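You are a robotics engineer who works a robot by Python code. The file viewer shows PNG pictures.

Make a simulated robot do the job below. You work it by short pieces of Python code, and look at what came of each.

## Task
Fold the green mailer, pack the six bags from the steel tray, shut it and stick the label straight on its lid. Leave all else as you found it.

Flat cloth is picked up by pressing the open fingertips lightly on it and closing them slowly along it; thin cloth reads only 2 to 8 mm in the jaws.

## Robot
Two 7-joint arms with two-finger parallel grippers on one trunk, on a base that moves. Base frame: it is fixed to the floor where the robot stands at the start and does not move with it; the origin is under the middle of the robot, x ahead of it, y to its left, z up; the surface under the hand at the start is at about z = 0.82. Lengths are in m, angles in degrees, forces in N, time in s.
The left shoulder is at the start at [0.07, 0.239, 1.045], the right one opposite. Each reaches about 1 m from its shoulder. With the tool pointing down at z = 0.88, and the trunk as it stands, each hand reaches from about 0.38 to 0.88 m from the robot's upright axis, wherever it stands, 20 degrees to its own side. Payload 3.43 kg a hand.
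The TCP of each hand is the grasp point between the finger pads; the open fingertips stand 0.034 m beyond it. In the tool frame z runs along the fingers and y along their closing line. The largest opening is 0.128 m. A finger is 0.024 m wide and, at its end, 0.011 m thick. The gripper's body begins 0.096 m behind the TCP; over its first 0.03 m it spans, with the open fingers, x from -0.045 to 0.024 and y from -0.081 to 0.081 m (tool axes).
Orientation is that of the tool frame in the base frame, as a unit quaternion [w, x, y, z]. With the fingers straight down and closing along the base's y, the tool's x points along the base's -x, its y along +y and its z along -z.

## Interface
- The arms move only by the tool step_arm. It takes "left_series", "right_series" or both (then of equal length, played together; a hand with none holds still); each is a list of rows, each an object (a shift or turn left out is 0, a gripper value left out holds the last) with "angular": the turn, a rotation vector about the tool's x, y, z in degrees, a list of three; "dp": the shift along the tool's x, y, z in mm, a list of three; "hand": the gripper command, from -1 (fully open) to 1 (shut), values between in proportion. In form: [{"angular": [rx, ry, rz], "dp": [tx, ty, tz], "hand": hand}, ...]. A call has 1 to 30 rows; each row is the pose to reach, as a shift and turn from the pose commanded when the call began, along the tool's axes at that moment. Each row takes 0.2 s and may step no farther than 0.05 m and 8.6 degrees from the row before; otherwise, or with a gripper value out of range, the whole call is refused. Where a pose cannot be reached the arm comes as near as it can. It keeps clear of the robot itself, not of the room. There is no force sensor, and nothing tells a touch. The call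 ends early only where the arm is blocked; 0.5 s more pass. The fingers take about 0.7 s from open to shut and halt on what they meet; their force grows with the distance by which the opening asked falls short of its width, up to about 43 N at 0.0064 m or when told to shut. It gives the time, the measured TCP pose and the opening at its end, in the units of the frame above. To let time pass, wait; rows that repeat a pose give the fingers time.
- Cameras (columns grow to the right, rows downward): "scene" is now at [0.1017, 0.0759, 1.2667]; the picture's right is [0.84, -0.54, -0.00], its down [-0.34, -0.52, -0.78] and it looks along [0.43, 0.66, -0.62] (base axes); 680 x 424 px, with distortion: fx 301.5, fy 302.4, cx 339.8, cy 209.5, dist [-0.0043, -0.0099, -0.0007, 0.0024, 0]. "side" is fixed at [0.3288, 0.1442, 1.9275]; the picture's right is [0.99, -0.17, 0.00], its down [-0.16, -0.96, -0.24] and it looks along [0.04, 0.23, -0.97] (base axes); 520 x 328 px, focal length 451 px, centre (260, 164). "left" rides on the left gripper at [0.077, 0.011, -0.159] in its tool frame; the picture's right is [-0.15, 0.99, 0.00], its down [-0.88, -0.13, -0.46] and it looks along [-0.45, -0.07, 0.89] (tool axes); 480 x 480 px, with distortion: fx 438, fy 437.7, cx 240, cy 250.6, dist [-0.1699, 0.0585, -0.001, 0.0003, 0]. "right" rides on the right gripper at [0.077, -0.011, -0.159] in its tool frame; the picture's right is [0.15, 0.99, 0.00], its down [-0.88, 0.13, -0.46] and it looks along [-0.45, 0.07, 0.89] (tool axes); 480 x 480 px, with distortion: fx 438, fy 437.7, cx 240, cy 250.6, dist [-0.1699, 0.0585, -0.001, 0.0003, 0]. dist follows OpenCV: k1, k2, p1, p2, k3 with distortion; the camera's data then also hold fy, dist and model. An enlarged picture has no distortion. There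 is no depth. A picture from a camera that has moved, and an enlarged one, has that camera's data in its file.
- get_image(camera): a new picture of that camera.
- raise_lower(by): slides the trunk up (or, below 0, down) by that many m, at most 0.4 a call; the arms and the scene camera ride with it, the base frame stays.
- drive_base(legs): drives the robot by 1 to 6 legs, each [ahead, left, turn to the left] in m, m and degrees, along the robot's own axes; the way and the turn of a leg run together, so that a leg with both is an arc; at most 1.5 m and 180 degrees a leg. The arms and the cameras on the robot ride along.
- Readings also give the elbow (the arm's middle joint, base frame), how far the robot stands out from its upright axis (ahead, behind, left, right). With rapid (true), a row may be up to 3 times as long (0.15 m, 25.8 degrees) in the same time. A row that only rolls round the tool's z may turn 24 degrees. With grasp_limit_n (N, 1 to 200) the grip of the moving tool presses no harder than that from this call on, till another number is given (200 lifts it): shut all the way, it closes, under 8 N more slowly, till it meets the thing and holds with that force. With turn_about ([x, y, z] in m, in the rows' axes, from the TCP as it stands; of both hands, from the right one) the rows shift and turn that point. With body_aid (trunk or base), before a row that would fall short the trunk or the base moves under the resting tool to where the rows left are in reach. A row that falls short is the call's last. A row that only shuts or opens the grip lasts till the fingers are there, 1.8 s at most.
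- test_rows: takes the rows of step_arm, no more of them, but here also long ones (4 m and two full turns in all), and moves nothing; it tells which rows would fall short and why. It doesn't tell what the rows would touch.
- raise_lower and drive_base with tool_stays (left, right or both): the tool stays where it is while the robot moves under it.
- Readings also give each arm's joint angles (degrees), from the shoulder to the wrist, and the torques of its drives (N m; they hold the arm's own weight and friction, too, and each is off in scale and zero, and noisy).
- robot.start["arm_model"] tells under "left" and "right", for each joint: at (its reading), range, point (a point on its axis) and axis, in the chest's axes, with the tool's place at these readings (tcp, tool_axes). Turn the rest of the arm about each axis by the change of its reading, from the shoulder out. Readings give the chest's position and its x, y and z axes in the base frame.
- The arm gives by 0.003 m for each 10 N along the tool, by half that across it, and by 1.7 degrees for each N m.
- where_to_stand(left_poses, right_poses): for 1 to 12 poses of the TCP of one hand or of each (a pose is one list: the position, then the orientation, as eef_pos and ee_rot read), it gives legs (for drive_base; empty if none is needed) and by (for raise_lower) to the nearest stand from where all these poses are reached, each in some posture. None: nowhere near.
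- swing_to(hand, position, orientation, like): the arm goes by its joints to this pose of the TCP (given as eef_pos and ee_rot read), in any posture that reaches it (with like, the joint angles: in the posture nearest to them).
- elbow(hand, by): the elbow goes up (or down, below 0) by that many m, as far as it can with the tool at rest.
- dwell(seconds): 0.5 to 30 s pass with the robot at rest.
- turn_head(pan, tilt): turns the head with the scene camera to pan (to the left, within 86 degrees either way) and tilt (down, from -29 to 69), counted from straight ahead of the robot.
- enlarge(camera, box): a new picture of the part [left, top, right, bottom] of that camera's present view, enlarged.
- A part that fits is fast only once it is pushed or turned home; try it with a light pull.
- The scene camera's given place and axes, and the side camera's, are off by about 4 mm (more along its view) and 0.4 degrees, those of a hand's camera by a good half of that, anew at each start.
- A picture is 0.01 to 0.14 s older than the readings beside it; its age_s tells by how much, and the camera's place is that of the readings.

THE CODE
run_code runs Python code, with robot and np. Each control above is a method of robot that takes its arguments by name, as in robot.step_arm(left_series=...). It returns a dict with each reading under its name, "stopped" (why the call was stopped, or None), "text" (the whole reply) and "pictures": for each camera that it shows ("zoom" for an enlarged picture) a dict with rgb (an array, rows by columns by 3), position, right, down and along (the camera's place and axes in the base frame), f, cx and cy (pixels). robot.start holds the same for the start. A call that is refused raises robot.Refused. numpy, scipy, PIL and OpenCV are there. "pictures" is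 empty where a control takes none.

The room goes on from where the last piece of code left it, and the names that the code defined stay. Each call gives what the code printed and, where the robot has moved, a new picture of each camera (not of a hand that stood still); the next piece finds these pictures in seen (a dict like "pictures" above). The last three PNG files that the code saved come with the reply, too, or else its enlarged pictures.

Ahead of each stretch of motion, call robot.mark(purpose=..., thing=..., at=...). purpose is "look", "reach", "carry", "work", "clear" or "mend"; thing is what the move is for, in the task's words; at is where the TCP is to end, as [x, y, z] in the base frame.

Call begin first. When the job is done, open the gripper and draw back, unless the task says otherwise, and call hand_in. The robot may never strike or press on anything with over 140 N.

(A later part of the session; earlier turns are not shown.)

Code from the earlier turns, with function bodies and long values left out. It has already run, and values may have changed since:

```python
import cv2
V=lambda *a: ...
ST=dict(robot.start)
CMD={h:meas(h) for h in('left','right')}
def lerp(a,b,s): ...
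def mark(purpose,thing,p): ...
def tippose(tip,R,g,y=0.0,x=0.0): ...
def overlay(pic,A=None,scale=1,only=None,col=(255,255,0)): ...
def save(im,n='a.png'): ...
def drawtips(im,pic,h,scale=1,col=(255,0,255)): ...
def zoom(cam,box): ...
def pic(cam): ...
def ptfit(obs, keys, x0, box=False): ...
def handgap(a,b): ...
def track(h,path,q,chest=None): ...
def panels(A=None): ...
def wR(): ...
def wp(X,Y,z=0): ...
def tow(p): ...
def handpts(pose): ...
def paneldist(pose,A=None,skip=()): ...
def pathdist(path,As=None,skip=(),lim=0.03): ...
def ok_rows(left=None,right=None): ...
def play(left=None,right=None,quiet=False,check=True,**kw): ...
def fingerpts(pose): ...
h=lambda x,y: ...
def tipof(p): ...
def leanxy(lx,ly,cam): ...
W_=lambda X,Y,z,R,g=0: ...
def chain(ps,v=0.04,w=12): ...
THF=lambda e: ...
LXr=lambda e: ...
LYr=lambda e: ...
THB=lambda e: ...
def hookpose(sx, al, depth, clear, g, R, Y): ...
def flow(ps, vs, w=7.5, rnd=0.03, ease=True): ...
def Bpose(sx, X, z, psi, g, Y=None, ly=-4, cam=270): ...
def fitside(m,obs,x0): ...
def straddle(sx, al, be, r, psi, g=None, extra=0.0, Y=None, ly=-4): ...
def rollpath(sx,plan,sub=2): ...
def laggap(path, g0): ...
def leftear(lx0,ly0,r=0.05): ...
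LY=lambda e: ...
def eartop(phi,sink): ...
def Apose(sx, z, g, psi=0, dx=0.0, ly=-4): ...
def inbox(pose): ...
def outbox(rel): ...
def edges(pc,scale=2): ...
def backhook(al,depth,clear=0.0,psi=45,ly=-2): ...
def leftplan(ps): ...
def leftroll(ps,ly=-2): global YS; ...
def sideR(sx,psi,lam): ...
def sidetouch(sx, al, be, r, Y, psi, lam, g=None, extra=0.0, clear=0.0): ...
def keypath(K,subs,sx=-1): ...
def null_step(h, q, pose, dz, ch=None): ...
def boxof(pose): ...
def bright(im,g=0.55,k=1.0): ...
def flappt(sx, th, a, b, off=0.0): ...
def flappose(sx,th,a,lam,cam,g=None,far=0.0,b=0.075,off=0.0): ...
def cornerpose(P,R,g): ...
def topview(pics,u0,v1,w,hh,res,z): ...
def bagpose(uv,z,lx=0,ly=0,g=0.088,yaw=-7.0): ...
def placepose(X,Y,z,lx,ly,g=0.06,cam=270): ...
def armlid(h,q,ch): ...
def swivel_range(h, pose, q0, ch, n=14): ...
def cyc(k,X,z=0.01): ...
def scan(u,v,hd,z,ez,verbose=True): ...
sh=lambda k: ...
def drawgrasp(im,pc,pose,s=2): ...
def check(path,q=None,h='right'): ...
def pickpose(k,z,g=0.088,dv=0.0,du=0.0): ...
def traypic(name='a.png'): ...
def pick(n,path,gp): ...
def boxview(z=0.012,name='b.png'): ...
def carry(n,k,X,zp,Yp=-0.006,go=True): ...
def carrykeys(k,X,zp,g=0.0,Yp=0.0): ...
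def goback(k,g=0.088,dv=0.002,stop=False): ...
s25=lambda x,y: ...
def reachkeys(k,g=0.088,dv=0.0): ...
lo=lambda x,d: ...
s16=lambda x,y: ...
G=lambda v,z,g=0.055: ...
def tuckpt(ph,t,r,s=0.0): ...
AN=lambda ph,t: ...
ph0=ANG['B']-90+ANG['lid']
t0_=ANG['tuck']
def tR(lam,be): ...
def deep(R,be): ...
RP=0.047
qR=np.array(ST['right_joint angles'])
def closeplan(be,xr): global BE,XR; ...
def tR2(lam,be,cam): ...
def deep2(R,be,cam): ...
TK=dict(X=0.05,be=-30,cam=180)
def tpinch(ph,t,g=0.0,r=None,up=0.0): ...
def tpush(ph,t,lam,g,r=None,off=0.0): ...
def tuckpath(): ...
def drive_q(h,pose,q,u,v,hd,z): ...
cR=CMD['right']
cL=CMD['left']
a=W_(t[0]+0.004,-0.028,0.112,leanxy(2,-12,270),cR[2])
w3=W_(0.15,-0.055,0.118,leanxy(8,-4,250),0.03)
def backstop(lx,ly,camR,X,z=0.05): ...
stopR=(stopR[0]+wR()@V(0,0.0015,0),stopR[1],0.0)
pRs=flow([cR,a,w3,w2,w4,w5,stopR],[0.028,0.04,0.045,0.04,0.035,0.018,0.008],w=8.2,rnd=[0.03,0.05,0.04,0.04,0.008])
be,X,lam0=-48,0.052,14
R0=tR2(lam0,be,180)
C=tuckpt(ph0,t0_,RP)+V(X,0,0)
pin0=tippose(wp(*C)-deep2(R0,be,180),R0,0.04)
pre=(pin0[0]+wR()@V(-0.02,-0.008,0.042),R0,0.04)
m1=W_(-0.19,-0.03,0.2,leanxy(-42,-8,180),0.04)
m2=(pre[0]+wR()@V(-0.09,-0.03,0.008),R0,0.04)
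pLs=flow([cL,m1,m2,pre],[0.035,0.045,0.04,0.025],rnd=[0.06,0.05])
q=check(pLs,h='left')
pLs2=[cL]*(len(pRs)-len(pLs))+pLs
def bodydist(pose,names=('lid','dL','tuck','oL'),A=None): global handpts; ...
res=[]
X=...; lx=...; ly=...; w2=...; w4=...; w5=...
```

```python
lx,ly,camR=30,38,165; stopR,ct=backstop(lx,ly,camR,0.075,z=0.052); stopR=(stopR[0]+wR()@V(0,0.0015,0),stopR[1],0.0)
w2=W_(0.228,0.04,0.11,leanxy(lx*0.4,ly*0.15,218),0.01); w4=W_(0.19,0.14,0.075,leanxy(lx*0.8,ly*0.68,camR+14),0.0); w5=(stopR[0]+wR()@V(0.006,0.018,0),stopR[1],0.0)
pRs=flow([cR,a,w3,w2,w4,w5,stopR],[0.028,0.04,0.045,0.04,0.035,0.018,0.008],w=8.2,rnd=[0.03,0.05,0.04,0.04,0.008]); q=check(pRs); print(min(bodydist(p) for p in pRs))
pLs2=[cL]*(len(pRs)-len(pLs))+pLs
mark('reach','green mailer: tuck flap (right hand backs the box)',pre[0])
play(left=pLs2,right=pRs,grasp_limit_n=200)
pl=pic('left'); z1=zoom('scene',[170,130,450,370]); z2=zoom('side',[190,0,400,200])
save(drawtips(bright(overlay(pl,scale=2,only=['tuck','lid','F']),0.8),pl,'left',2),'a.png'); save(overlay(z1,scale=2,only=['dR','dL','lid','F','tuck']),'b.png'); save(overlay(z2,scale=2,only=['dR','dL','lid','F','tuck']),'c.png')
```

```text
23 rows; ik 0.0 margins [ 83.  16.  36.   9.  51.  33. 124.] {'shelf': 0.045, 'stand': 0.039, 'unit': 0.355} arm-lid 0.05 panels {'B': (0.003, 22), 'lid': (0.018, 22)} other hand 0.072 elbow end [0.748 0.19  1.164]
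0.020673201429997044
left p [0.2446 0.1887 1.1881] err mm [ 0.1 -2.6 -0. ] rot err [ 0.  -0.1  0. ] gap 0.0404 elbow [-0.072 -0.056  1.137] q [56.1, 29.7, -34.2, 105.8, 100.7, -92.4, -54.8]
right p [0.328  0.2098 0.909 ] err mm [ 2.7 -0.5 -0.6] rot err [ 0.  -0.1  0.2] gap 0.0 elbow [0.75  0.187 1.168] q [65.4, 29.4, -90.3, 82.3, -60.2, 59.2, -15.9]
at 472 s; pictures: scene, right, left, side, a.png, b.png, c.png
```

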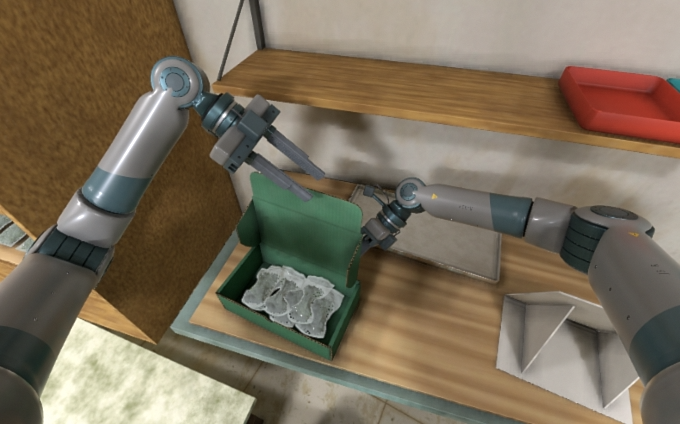

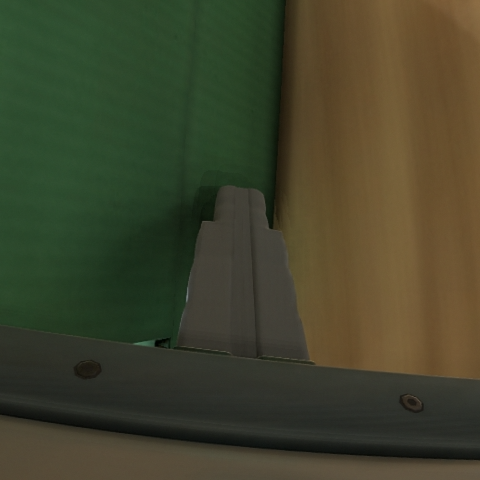

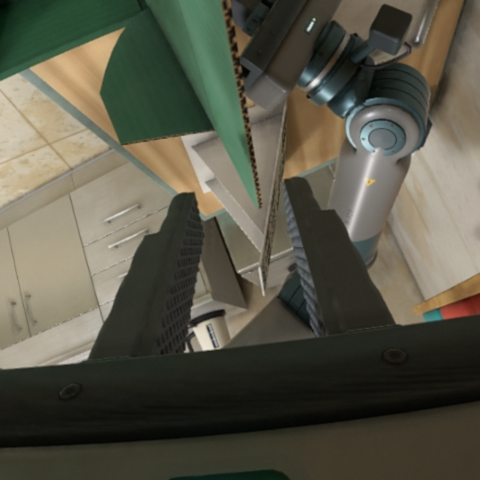

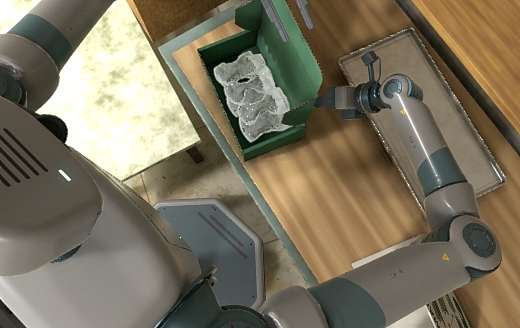

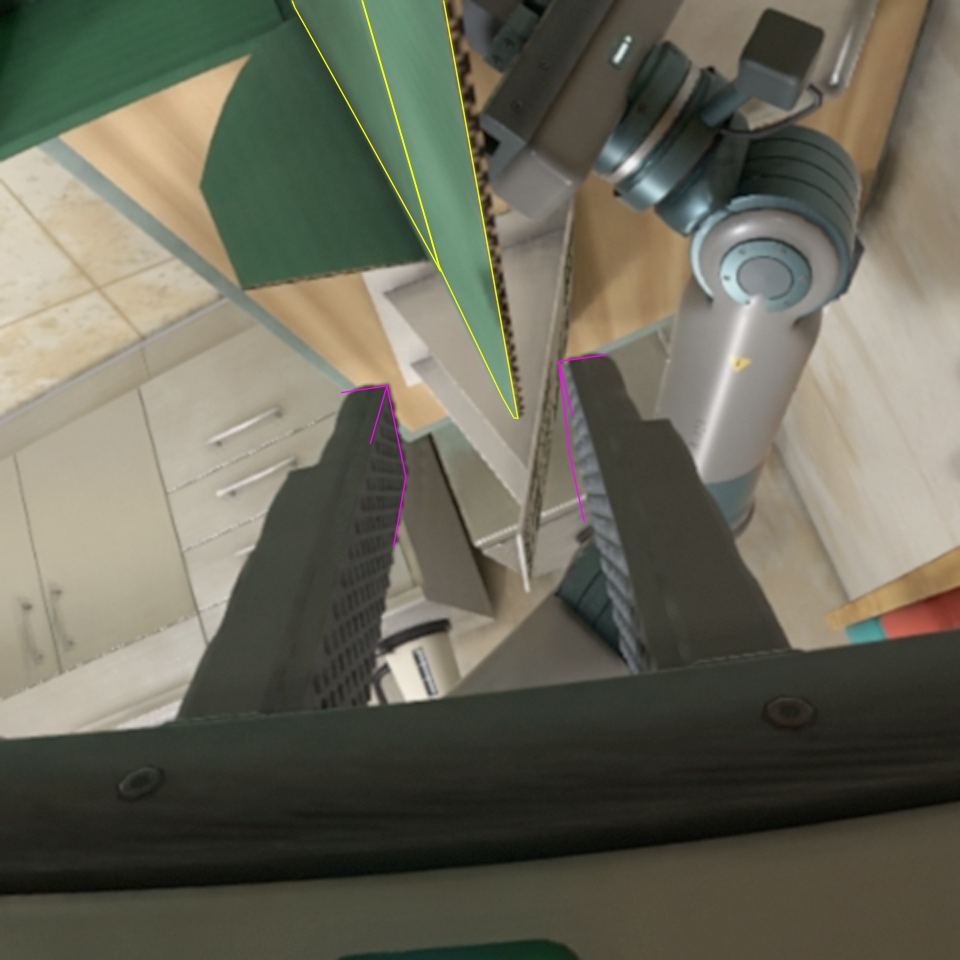

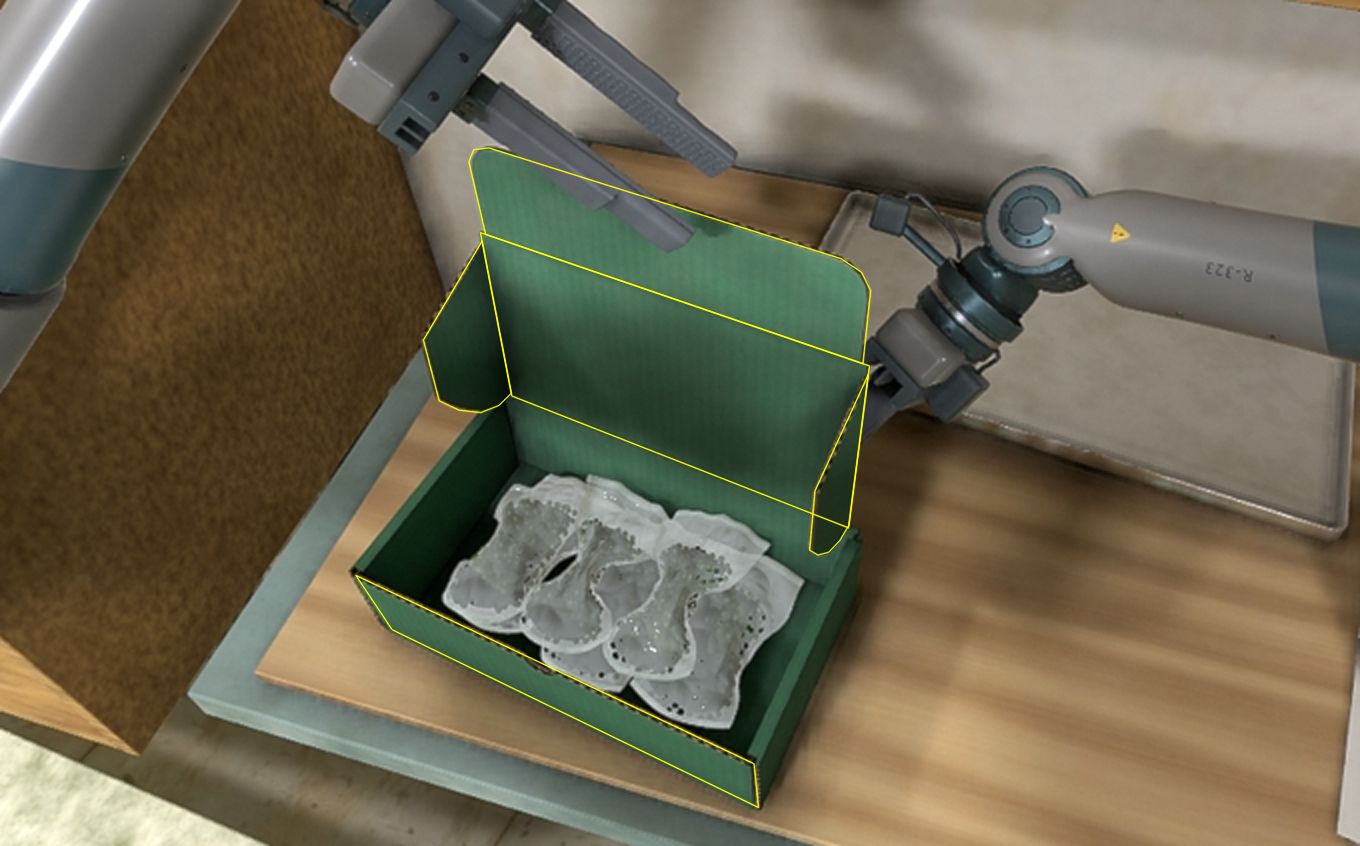

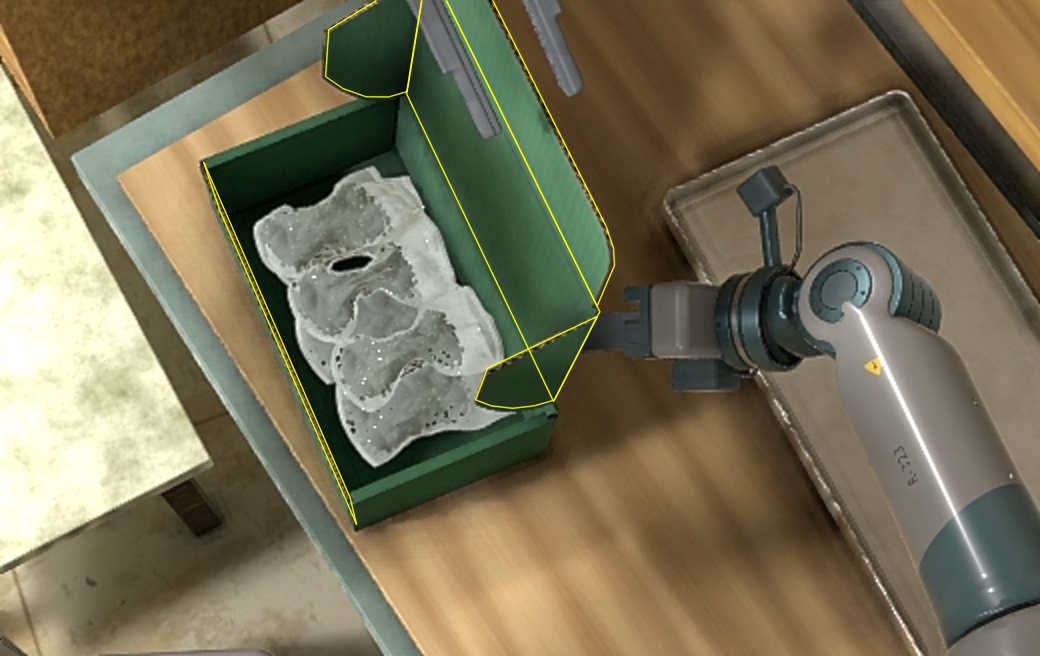

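```python
zb=zoom('scene',[235,255,350,345]); save(bright(cv2.resize(zb['rgb'],None,fx=2,fy=2,interpolation=cv2.INTER_CUBIC),0.9),'a.png')
zc=zoom('side',[205,45,305,150]); save(bright(cv2.resize(zc['rgb'],None,fx=2.5,fy=2.5,interpolation=cv2.INTER_CUBIC),0.9),'b.png'); boxview(0.03,'c.png')
```

```text
at 472 s; pictures: a.png, b.png, c.png
```

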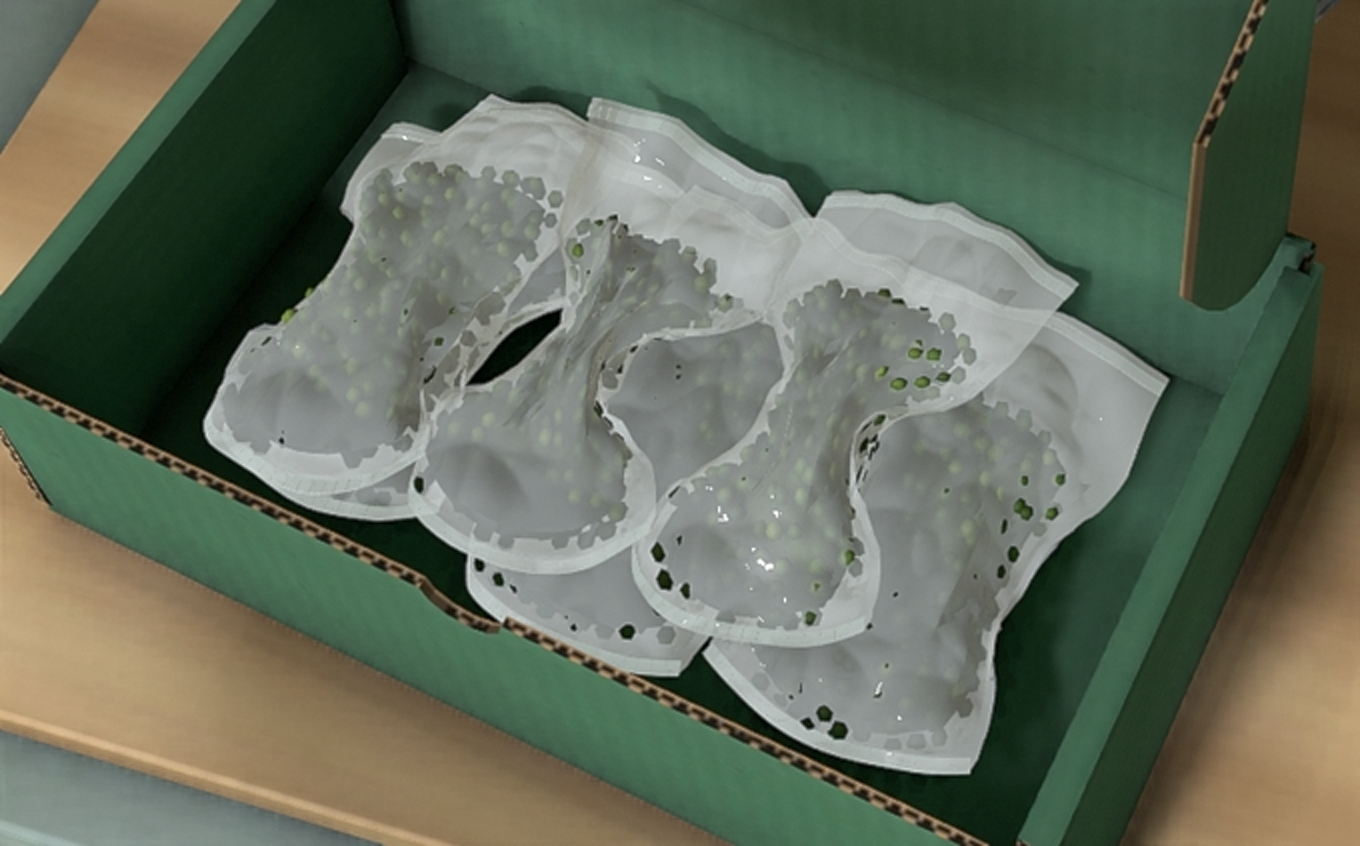

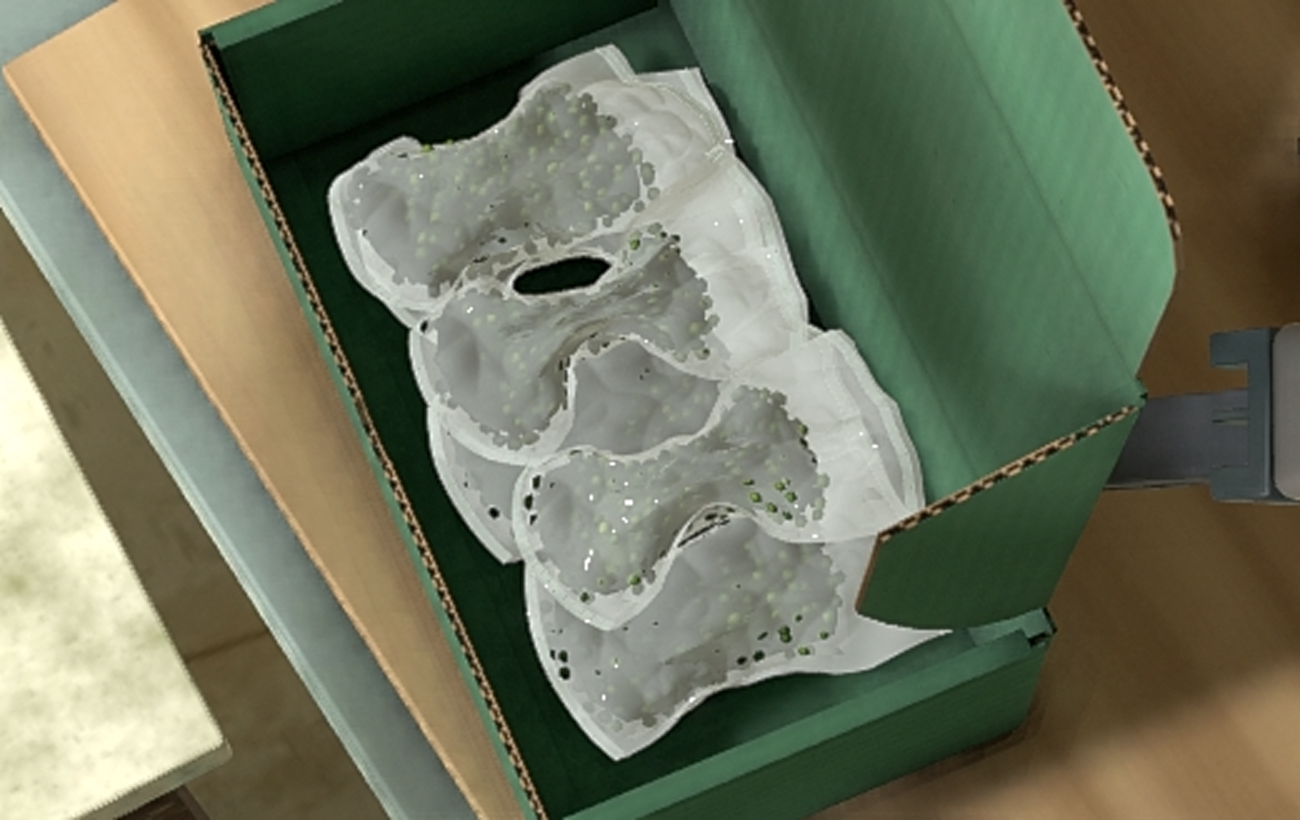

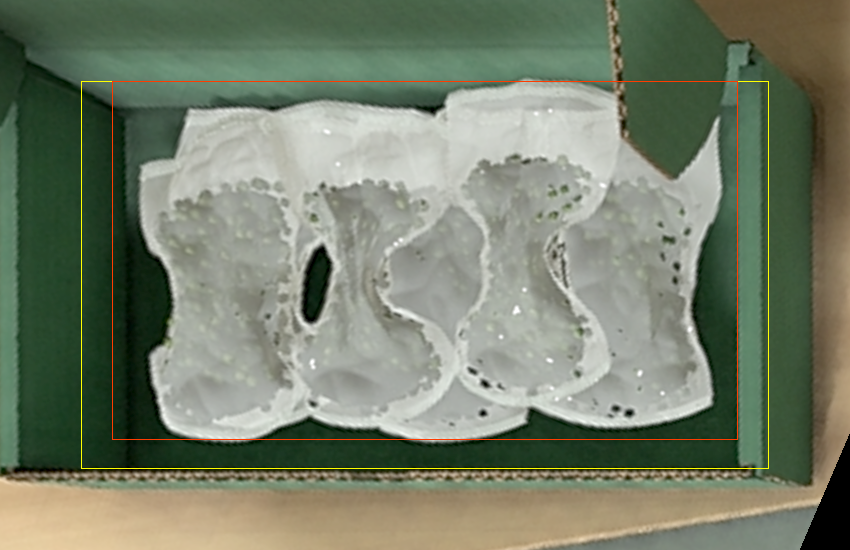

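```python
cL=CMD['left']; tA=lam0-ph0
pin=tpinch(ph0,tA,0.054)
pD=[lerp((cL[0],cL[1],0.054),pin,s) for s in(0.3,0.7,1.0)]+[pin,(pin[0],pin[1],0.0)]
print(pathdist(pD[:4]))
mark('reach','green mailer: tuck flap',pin[0]); play(left=pD)
pl0=pic('left')
tw=[tpinch(ph0+(-3-ph0)*s,tA+(80-tA)*s) for s in np.r_[0.06,np.linspace(0.17,0.95,8),1.0]]
check(tw,h='left')
if 0.0005<ST['left_finger_gap']<0.005:
    mark('work','green mailer: bend the tuck flap',tw[-1][0]); play(left=tw)
A=AN(-3,80); pl=pic('left'); z1=zoom('scene',[170,130,450,370]); z2=zoom('side',[190,0,400,200])
save(np.hstack([pl0['rgb'],drawtips(bright(overlay(pl,A,only=['tuck','lid','F']),0.8),pl,'left')]),'a.png'); save(overlay(z1,A,scale=2,only=['dR','dL','lid','F','tuck']),'b.png'); save(overlay(z2,A,scale=2,only=['dR','dL','lid','F','tuck']),'c.png')
```

```text
{'tuck': (0.005, 2)}
left p [0.2628 0.1814 1.1447] err mm [-0.5 -0.8 -0.1] rot err [-0.8  0.  -0.2] gap 0.0022 elbow [-0.062 -0.07   1.113] q [51.6, 29.4, -35.9, 108.0, 97.5, -89.9, -55.5]
right p [0.3267 0.2102 0.9104] err mm [ 1.4 -0.2  0.8] rot err [ 0.1 -0.1  0.1] gap 0.0 elbow [0.75  0.187 1.168] q [65.4, 29.4, -90.3, 82.3, -60.2, 59.2, -15.9]
10 rows; ik 0.0 margins [ 76.  53. 112.  15.  68.  27.  51.] {'shelf': 0.082, 'stand': 0.411, 'unit': 0.15} arm-lid 0.124 panels {'tuck': (0.007, 0)} other hand 0.103 elbow end [-0.046 -0.295  0.983]
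left p [0.2514 0.1167 1.0878] err mm [-1.5 -2.2  0.5] rot err [-0.3  0.3 -0.2] gap 0.0022 elbow [-0.047 -0.299  0.984] q [9.9, 35.2, -17.7, 127.9, 88.9, -50.4, -119.9]
right p [0.3265 0.2098 0.9105] err mm [ 1.2 -0.6  0.9] rot err [ 0.1 -0.2  0.2] gap 0.0 elbow [0.749 0.187 1.166] q [65.4, 29.3, -90.3, 82.0, -60.2, 59.3, -16.1]
at 476 s; pictures: scene, left, side, a.png, b.png, c.png
```

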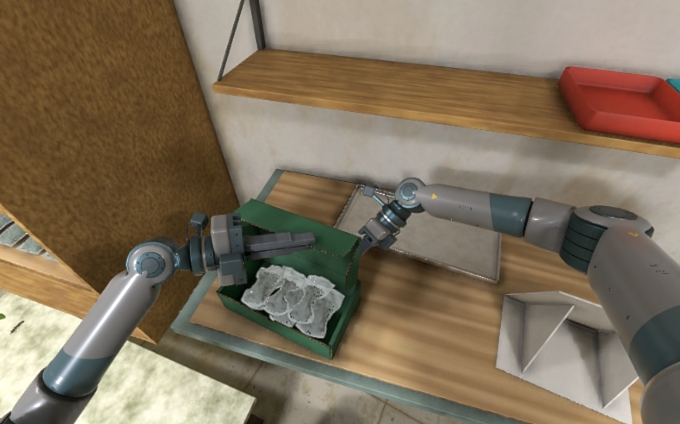

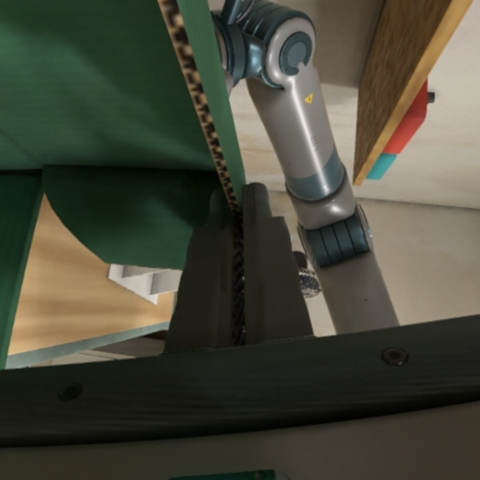

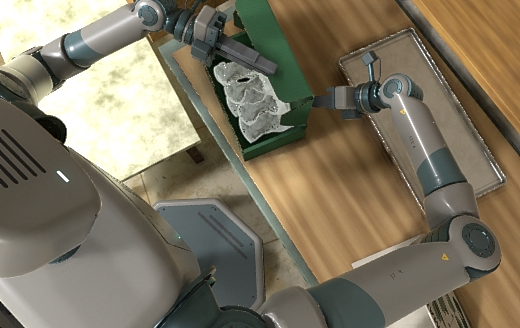

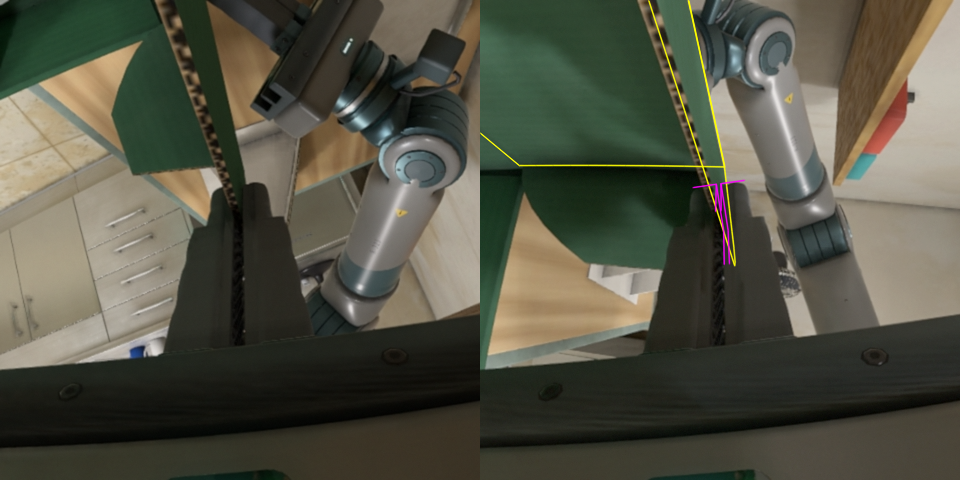

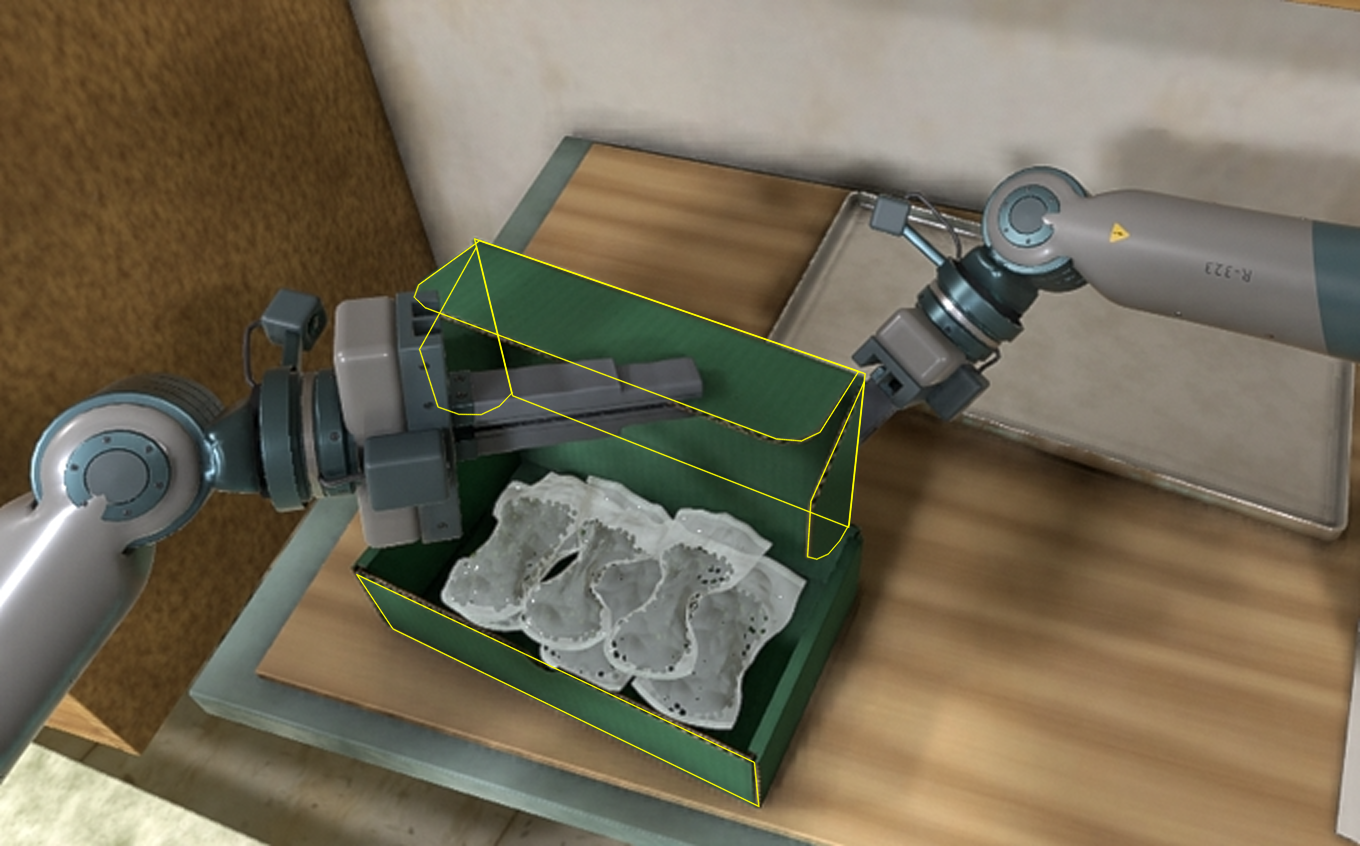

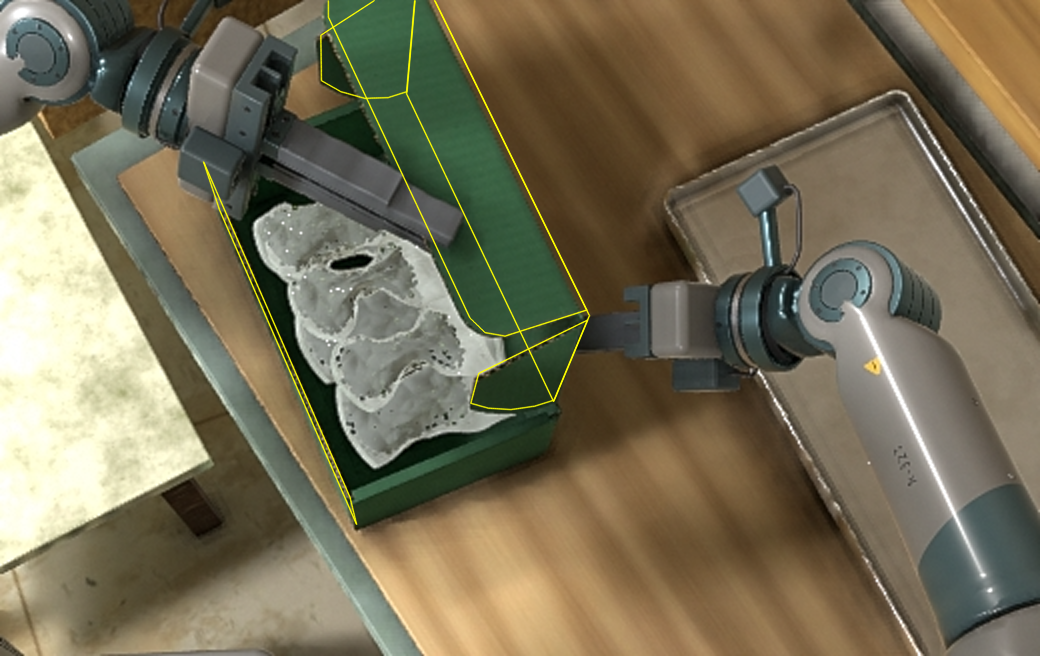

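```python
def pushpath(keys,subs):
    out=[]; st=[]
    for (k0,k1),n in zip(zip(keys,keys[1:]),subs):
        for j in range(1,n+1):
            k=[x+(y-x)*j/n for x,y in zip(k0,k1)]; out.append(tpush(*k)); st.append(k)
    return out,st
K1=[(-3,80,77,0.003),(0,82,74,0.03),(9,86,67,0.05),(20,91,59,0.06),(36,98,51,0.06)]
pp,st=pushpath(K1,[2,2,2,3]); pp=laggap(pp,0.003); check(pp,h='left')
mark('work','green mailer: shut the lid',pp[-1][0]); play(left=pp)
def lookclose(ph,t):
    global pl,z1,z2
    A=AN(ph,t); pl=pic('left'); z1=zoom('scene',[170,170,410,370]); z2=zoom('side',[180,0,360,180])
    save(drawtips(bright(overlay(pl,A,scale=2,only=['tuck','lid','F']),0.7),pl,'left',2),'a.png'); save(bright(overlay(z1,A,scale=2,only=['dR','dL','lid','F','tuck']),0.8),'b.png'); save(overlay(z2,A,scale=2,only=['dR','dL','lid','F','tuck']),'c.png')
lookclose(36,98)
```

```text
10 rows; ik 0.0 margins [ 66.  58. 129.  11.  75.  59.  52.] {'shelf': 0.201, 'stand': 0.415, 'unit': 0.256} arm-lid 0.197 panels {} other hand 0.108 elbow end [-0.089 -0.372  1.021]
left p [0.2378 0.0171 1.0059] err mm [ 1.2 -2.7  0.8] rot err [ 0.1 -0.  -0.1] gap 0.0599 elbow [-0.09  -0.376  1.022] q [-0.7, 45.6, -18.0, 134.2, 85.5, -55.6, -101.3]
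right p [0.3272 0.2092 0.9104] err mm [ 1.9 -1.2  0.8] rot err [ 0.1 -0.2  0.2] gap 0.0 elbow [0.748 0.19  1.168] q [65.5, 29.3, -90.2, 82.1, -60.1, 59.4, -16.0]
at 479 s; pictures: scene, left, side, a.png, b.png, c.png
```

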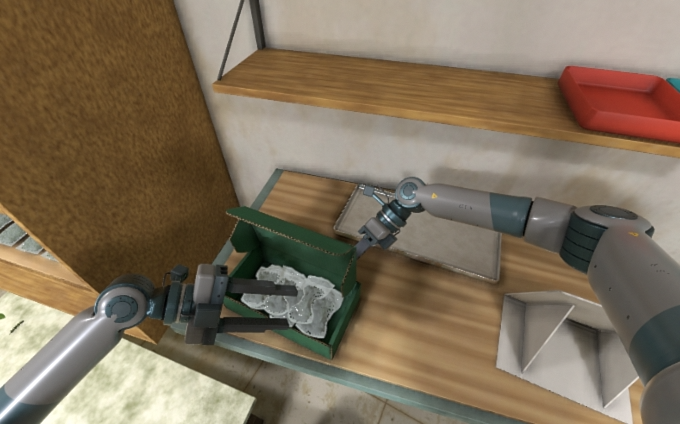

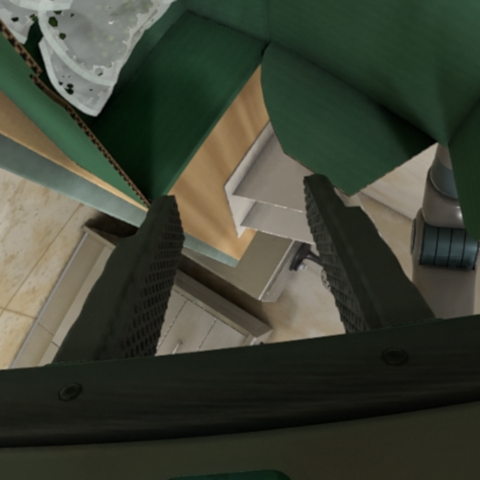

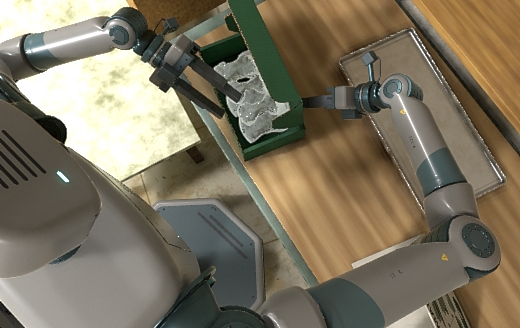

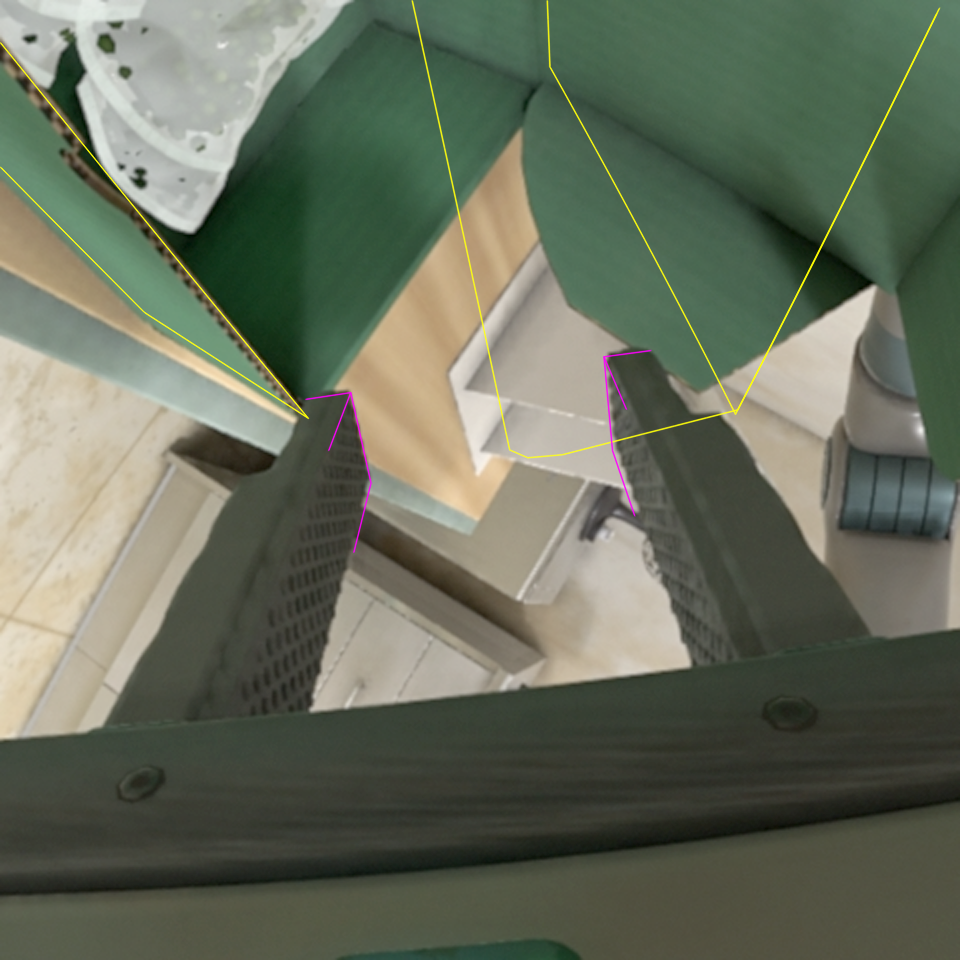

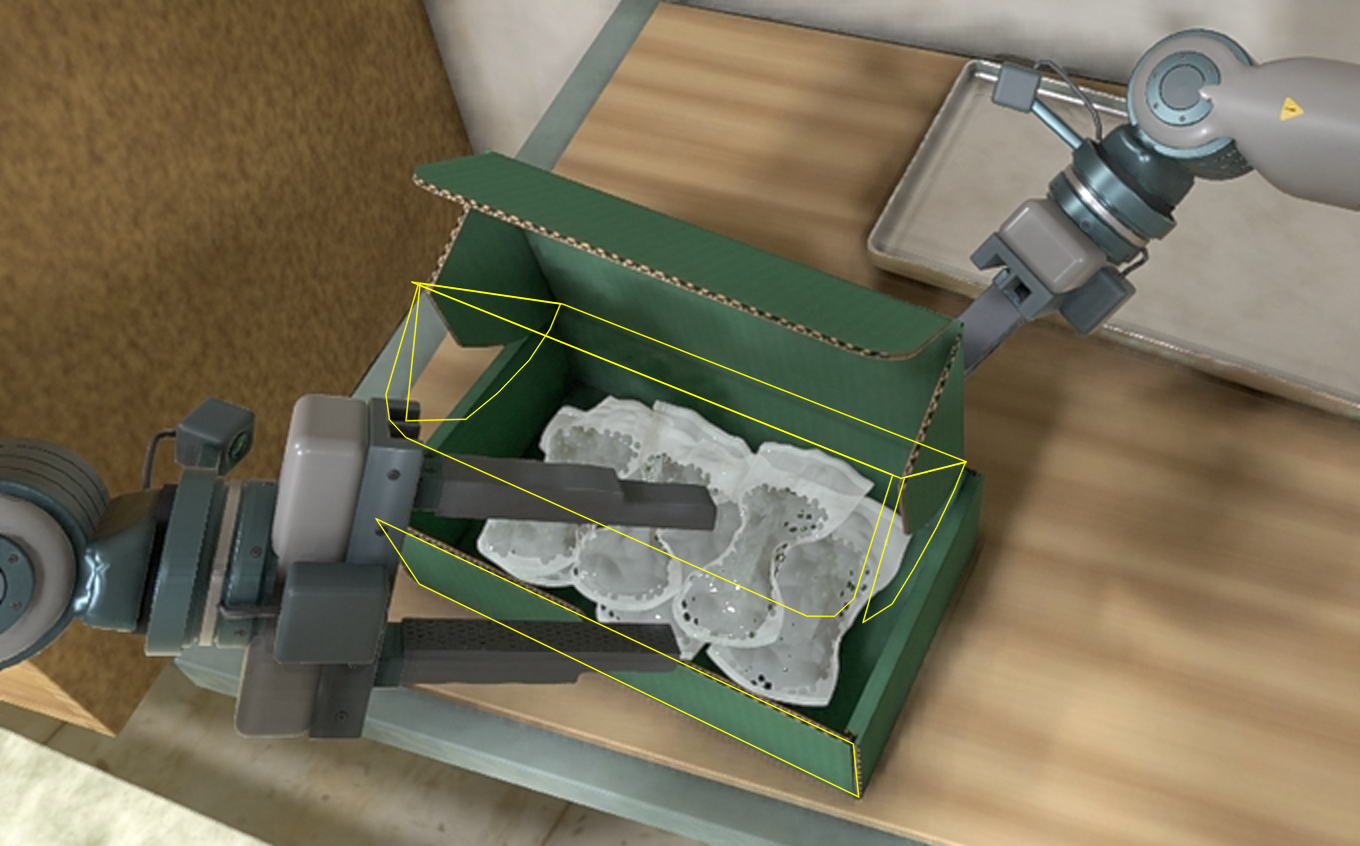

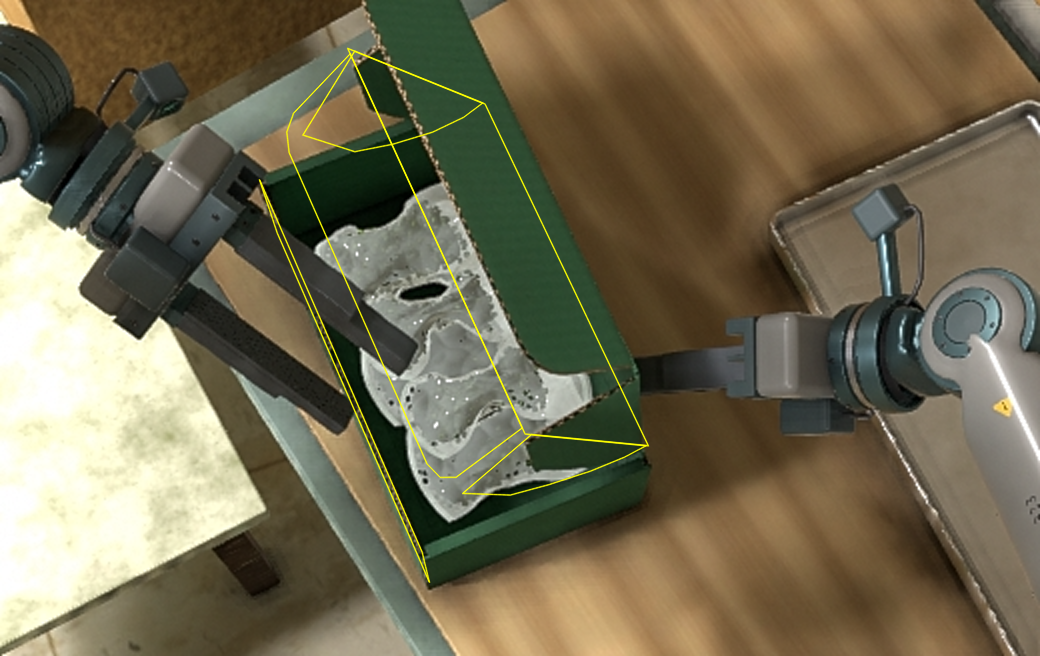

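```python
obs=[(z1,h(962,322),'lid',3),(z1,h(650,272),'tuck',(4,5)),(z1,h(428,289),'dR',5),(z1,h(461,345),'dR',4),(z1,h(905,478),'dL',5),(z2,h(638,368),'lid',3),(z2,h(465,225),'tuck',(4,5)),(z2,h(527,437),'dL',5),(z2,h(355,62),'dR',5),(pl,h(888,288),'lid',3),(pl,h(700,390),'dL',5),(pl,h(572,305),'dL',4)]
P=panels(); obs=[(a_,b_,n,{2:3,3:2}.get(i,i) if n=='lid' and tow(P['lid'][2])[0]>0 else i) for a_,b_,n,i in obs]
r=ptfit(obs,['lid','dR','dL','tuck'],[10,93,92,45])
za=zoom('scene',[235,215,285,265]); zb=zoom('scene',[335,262,385,312]); zc=zoom('side',[275,105,325,145]); zd=zoom('left',[210,10,330,130])
save(np.hstack([bright(za['rgb'][:,130:550],0.6),bright(zb['rgb'][:,130:550],0.6),bright(cv2.resize(zd['rgb'],(424,za['rgb'].shape[0])),0.6)]),'a.png'); save(bright(cv2.resize(zc['rgb'],None,fx=2,fy=2,interpolation=cv2.INTER_CUBIC),0.6),'b.png')
ze=zoom('side',[225,10,275,50]); save(bright(cv2.resize(ze['rgb'],None,fx=2,fy=2,interpolation=cv2.INTER_CUBIC),0.6),'c.png')
```

```text
{'lid': np.float64(9.3), 'dR': np.float64(91.6), 'dL': np.float64(89.9), 'tuck': np.float64(48.6)} [] res [ 0.4 -0.  -0.1 -1.3 -0.2 -2.4 -1.4  0.3 -0.7 -0.6  0.3 -3.4 -1.9  1.6  0.9 -0.2  1.7  1.8  0.6 -0.4 -0.5  0.6  0.4 -1.   1.6  4.  -0.4  1.8  0.5 -1.3  3.5
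 -1.8]
at 479 s; pictures: a.png, b.png, c.png
```

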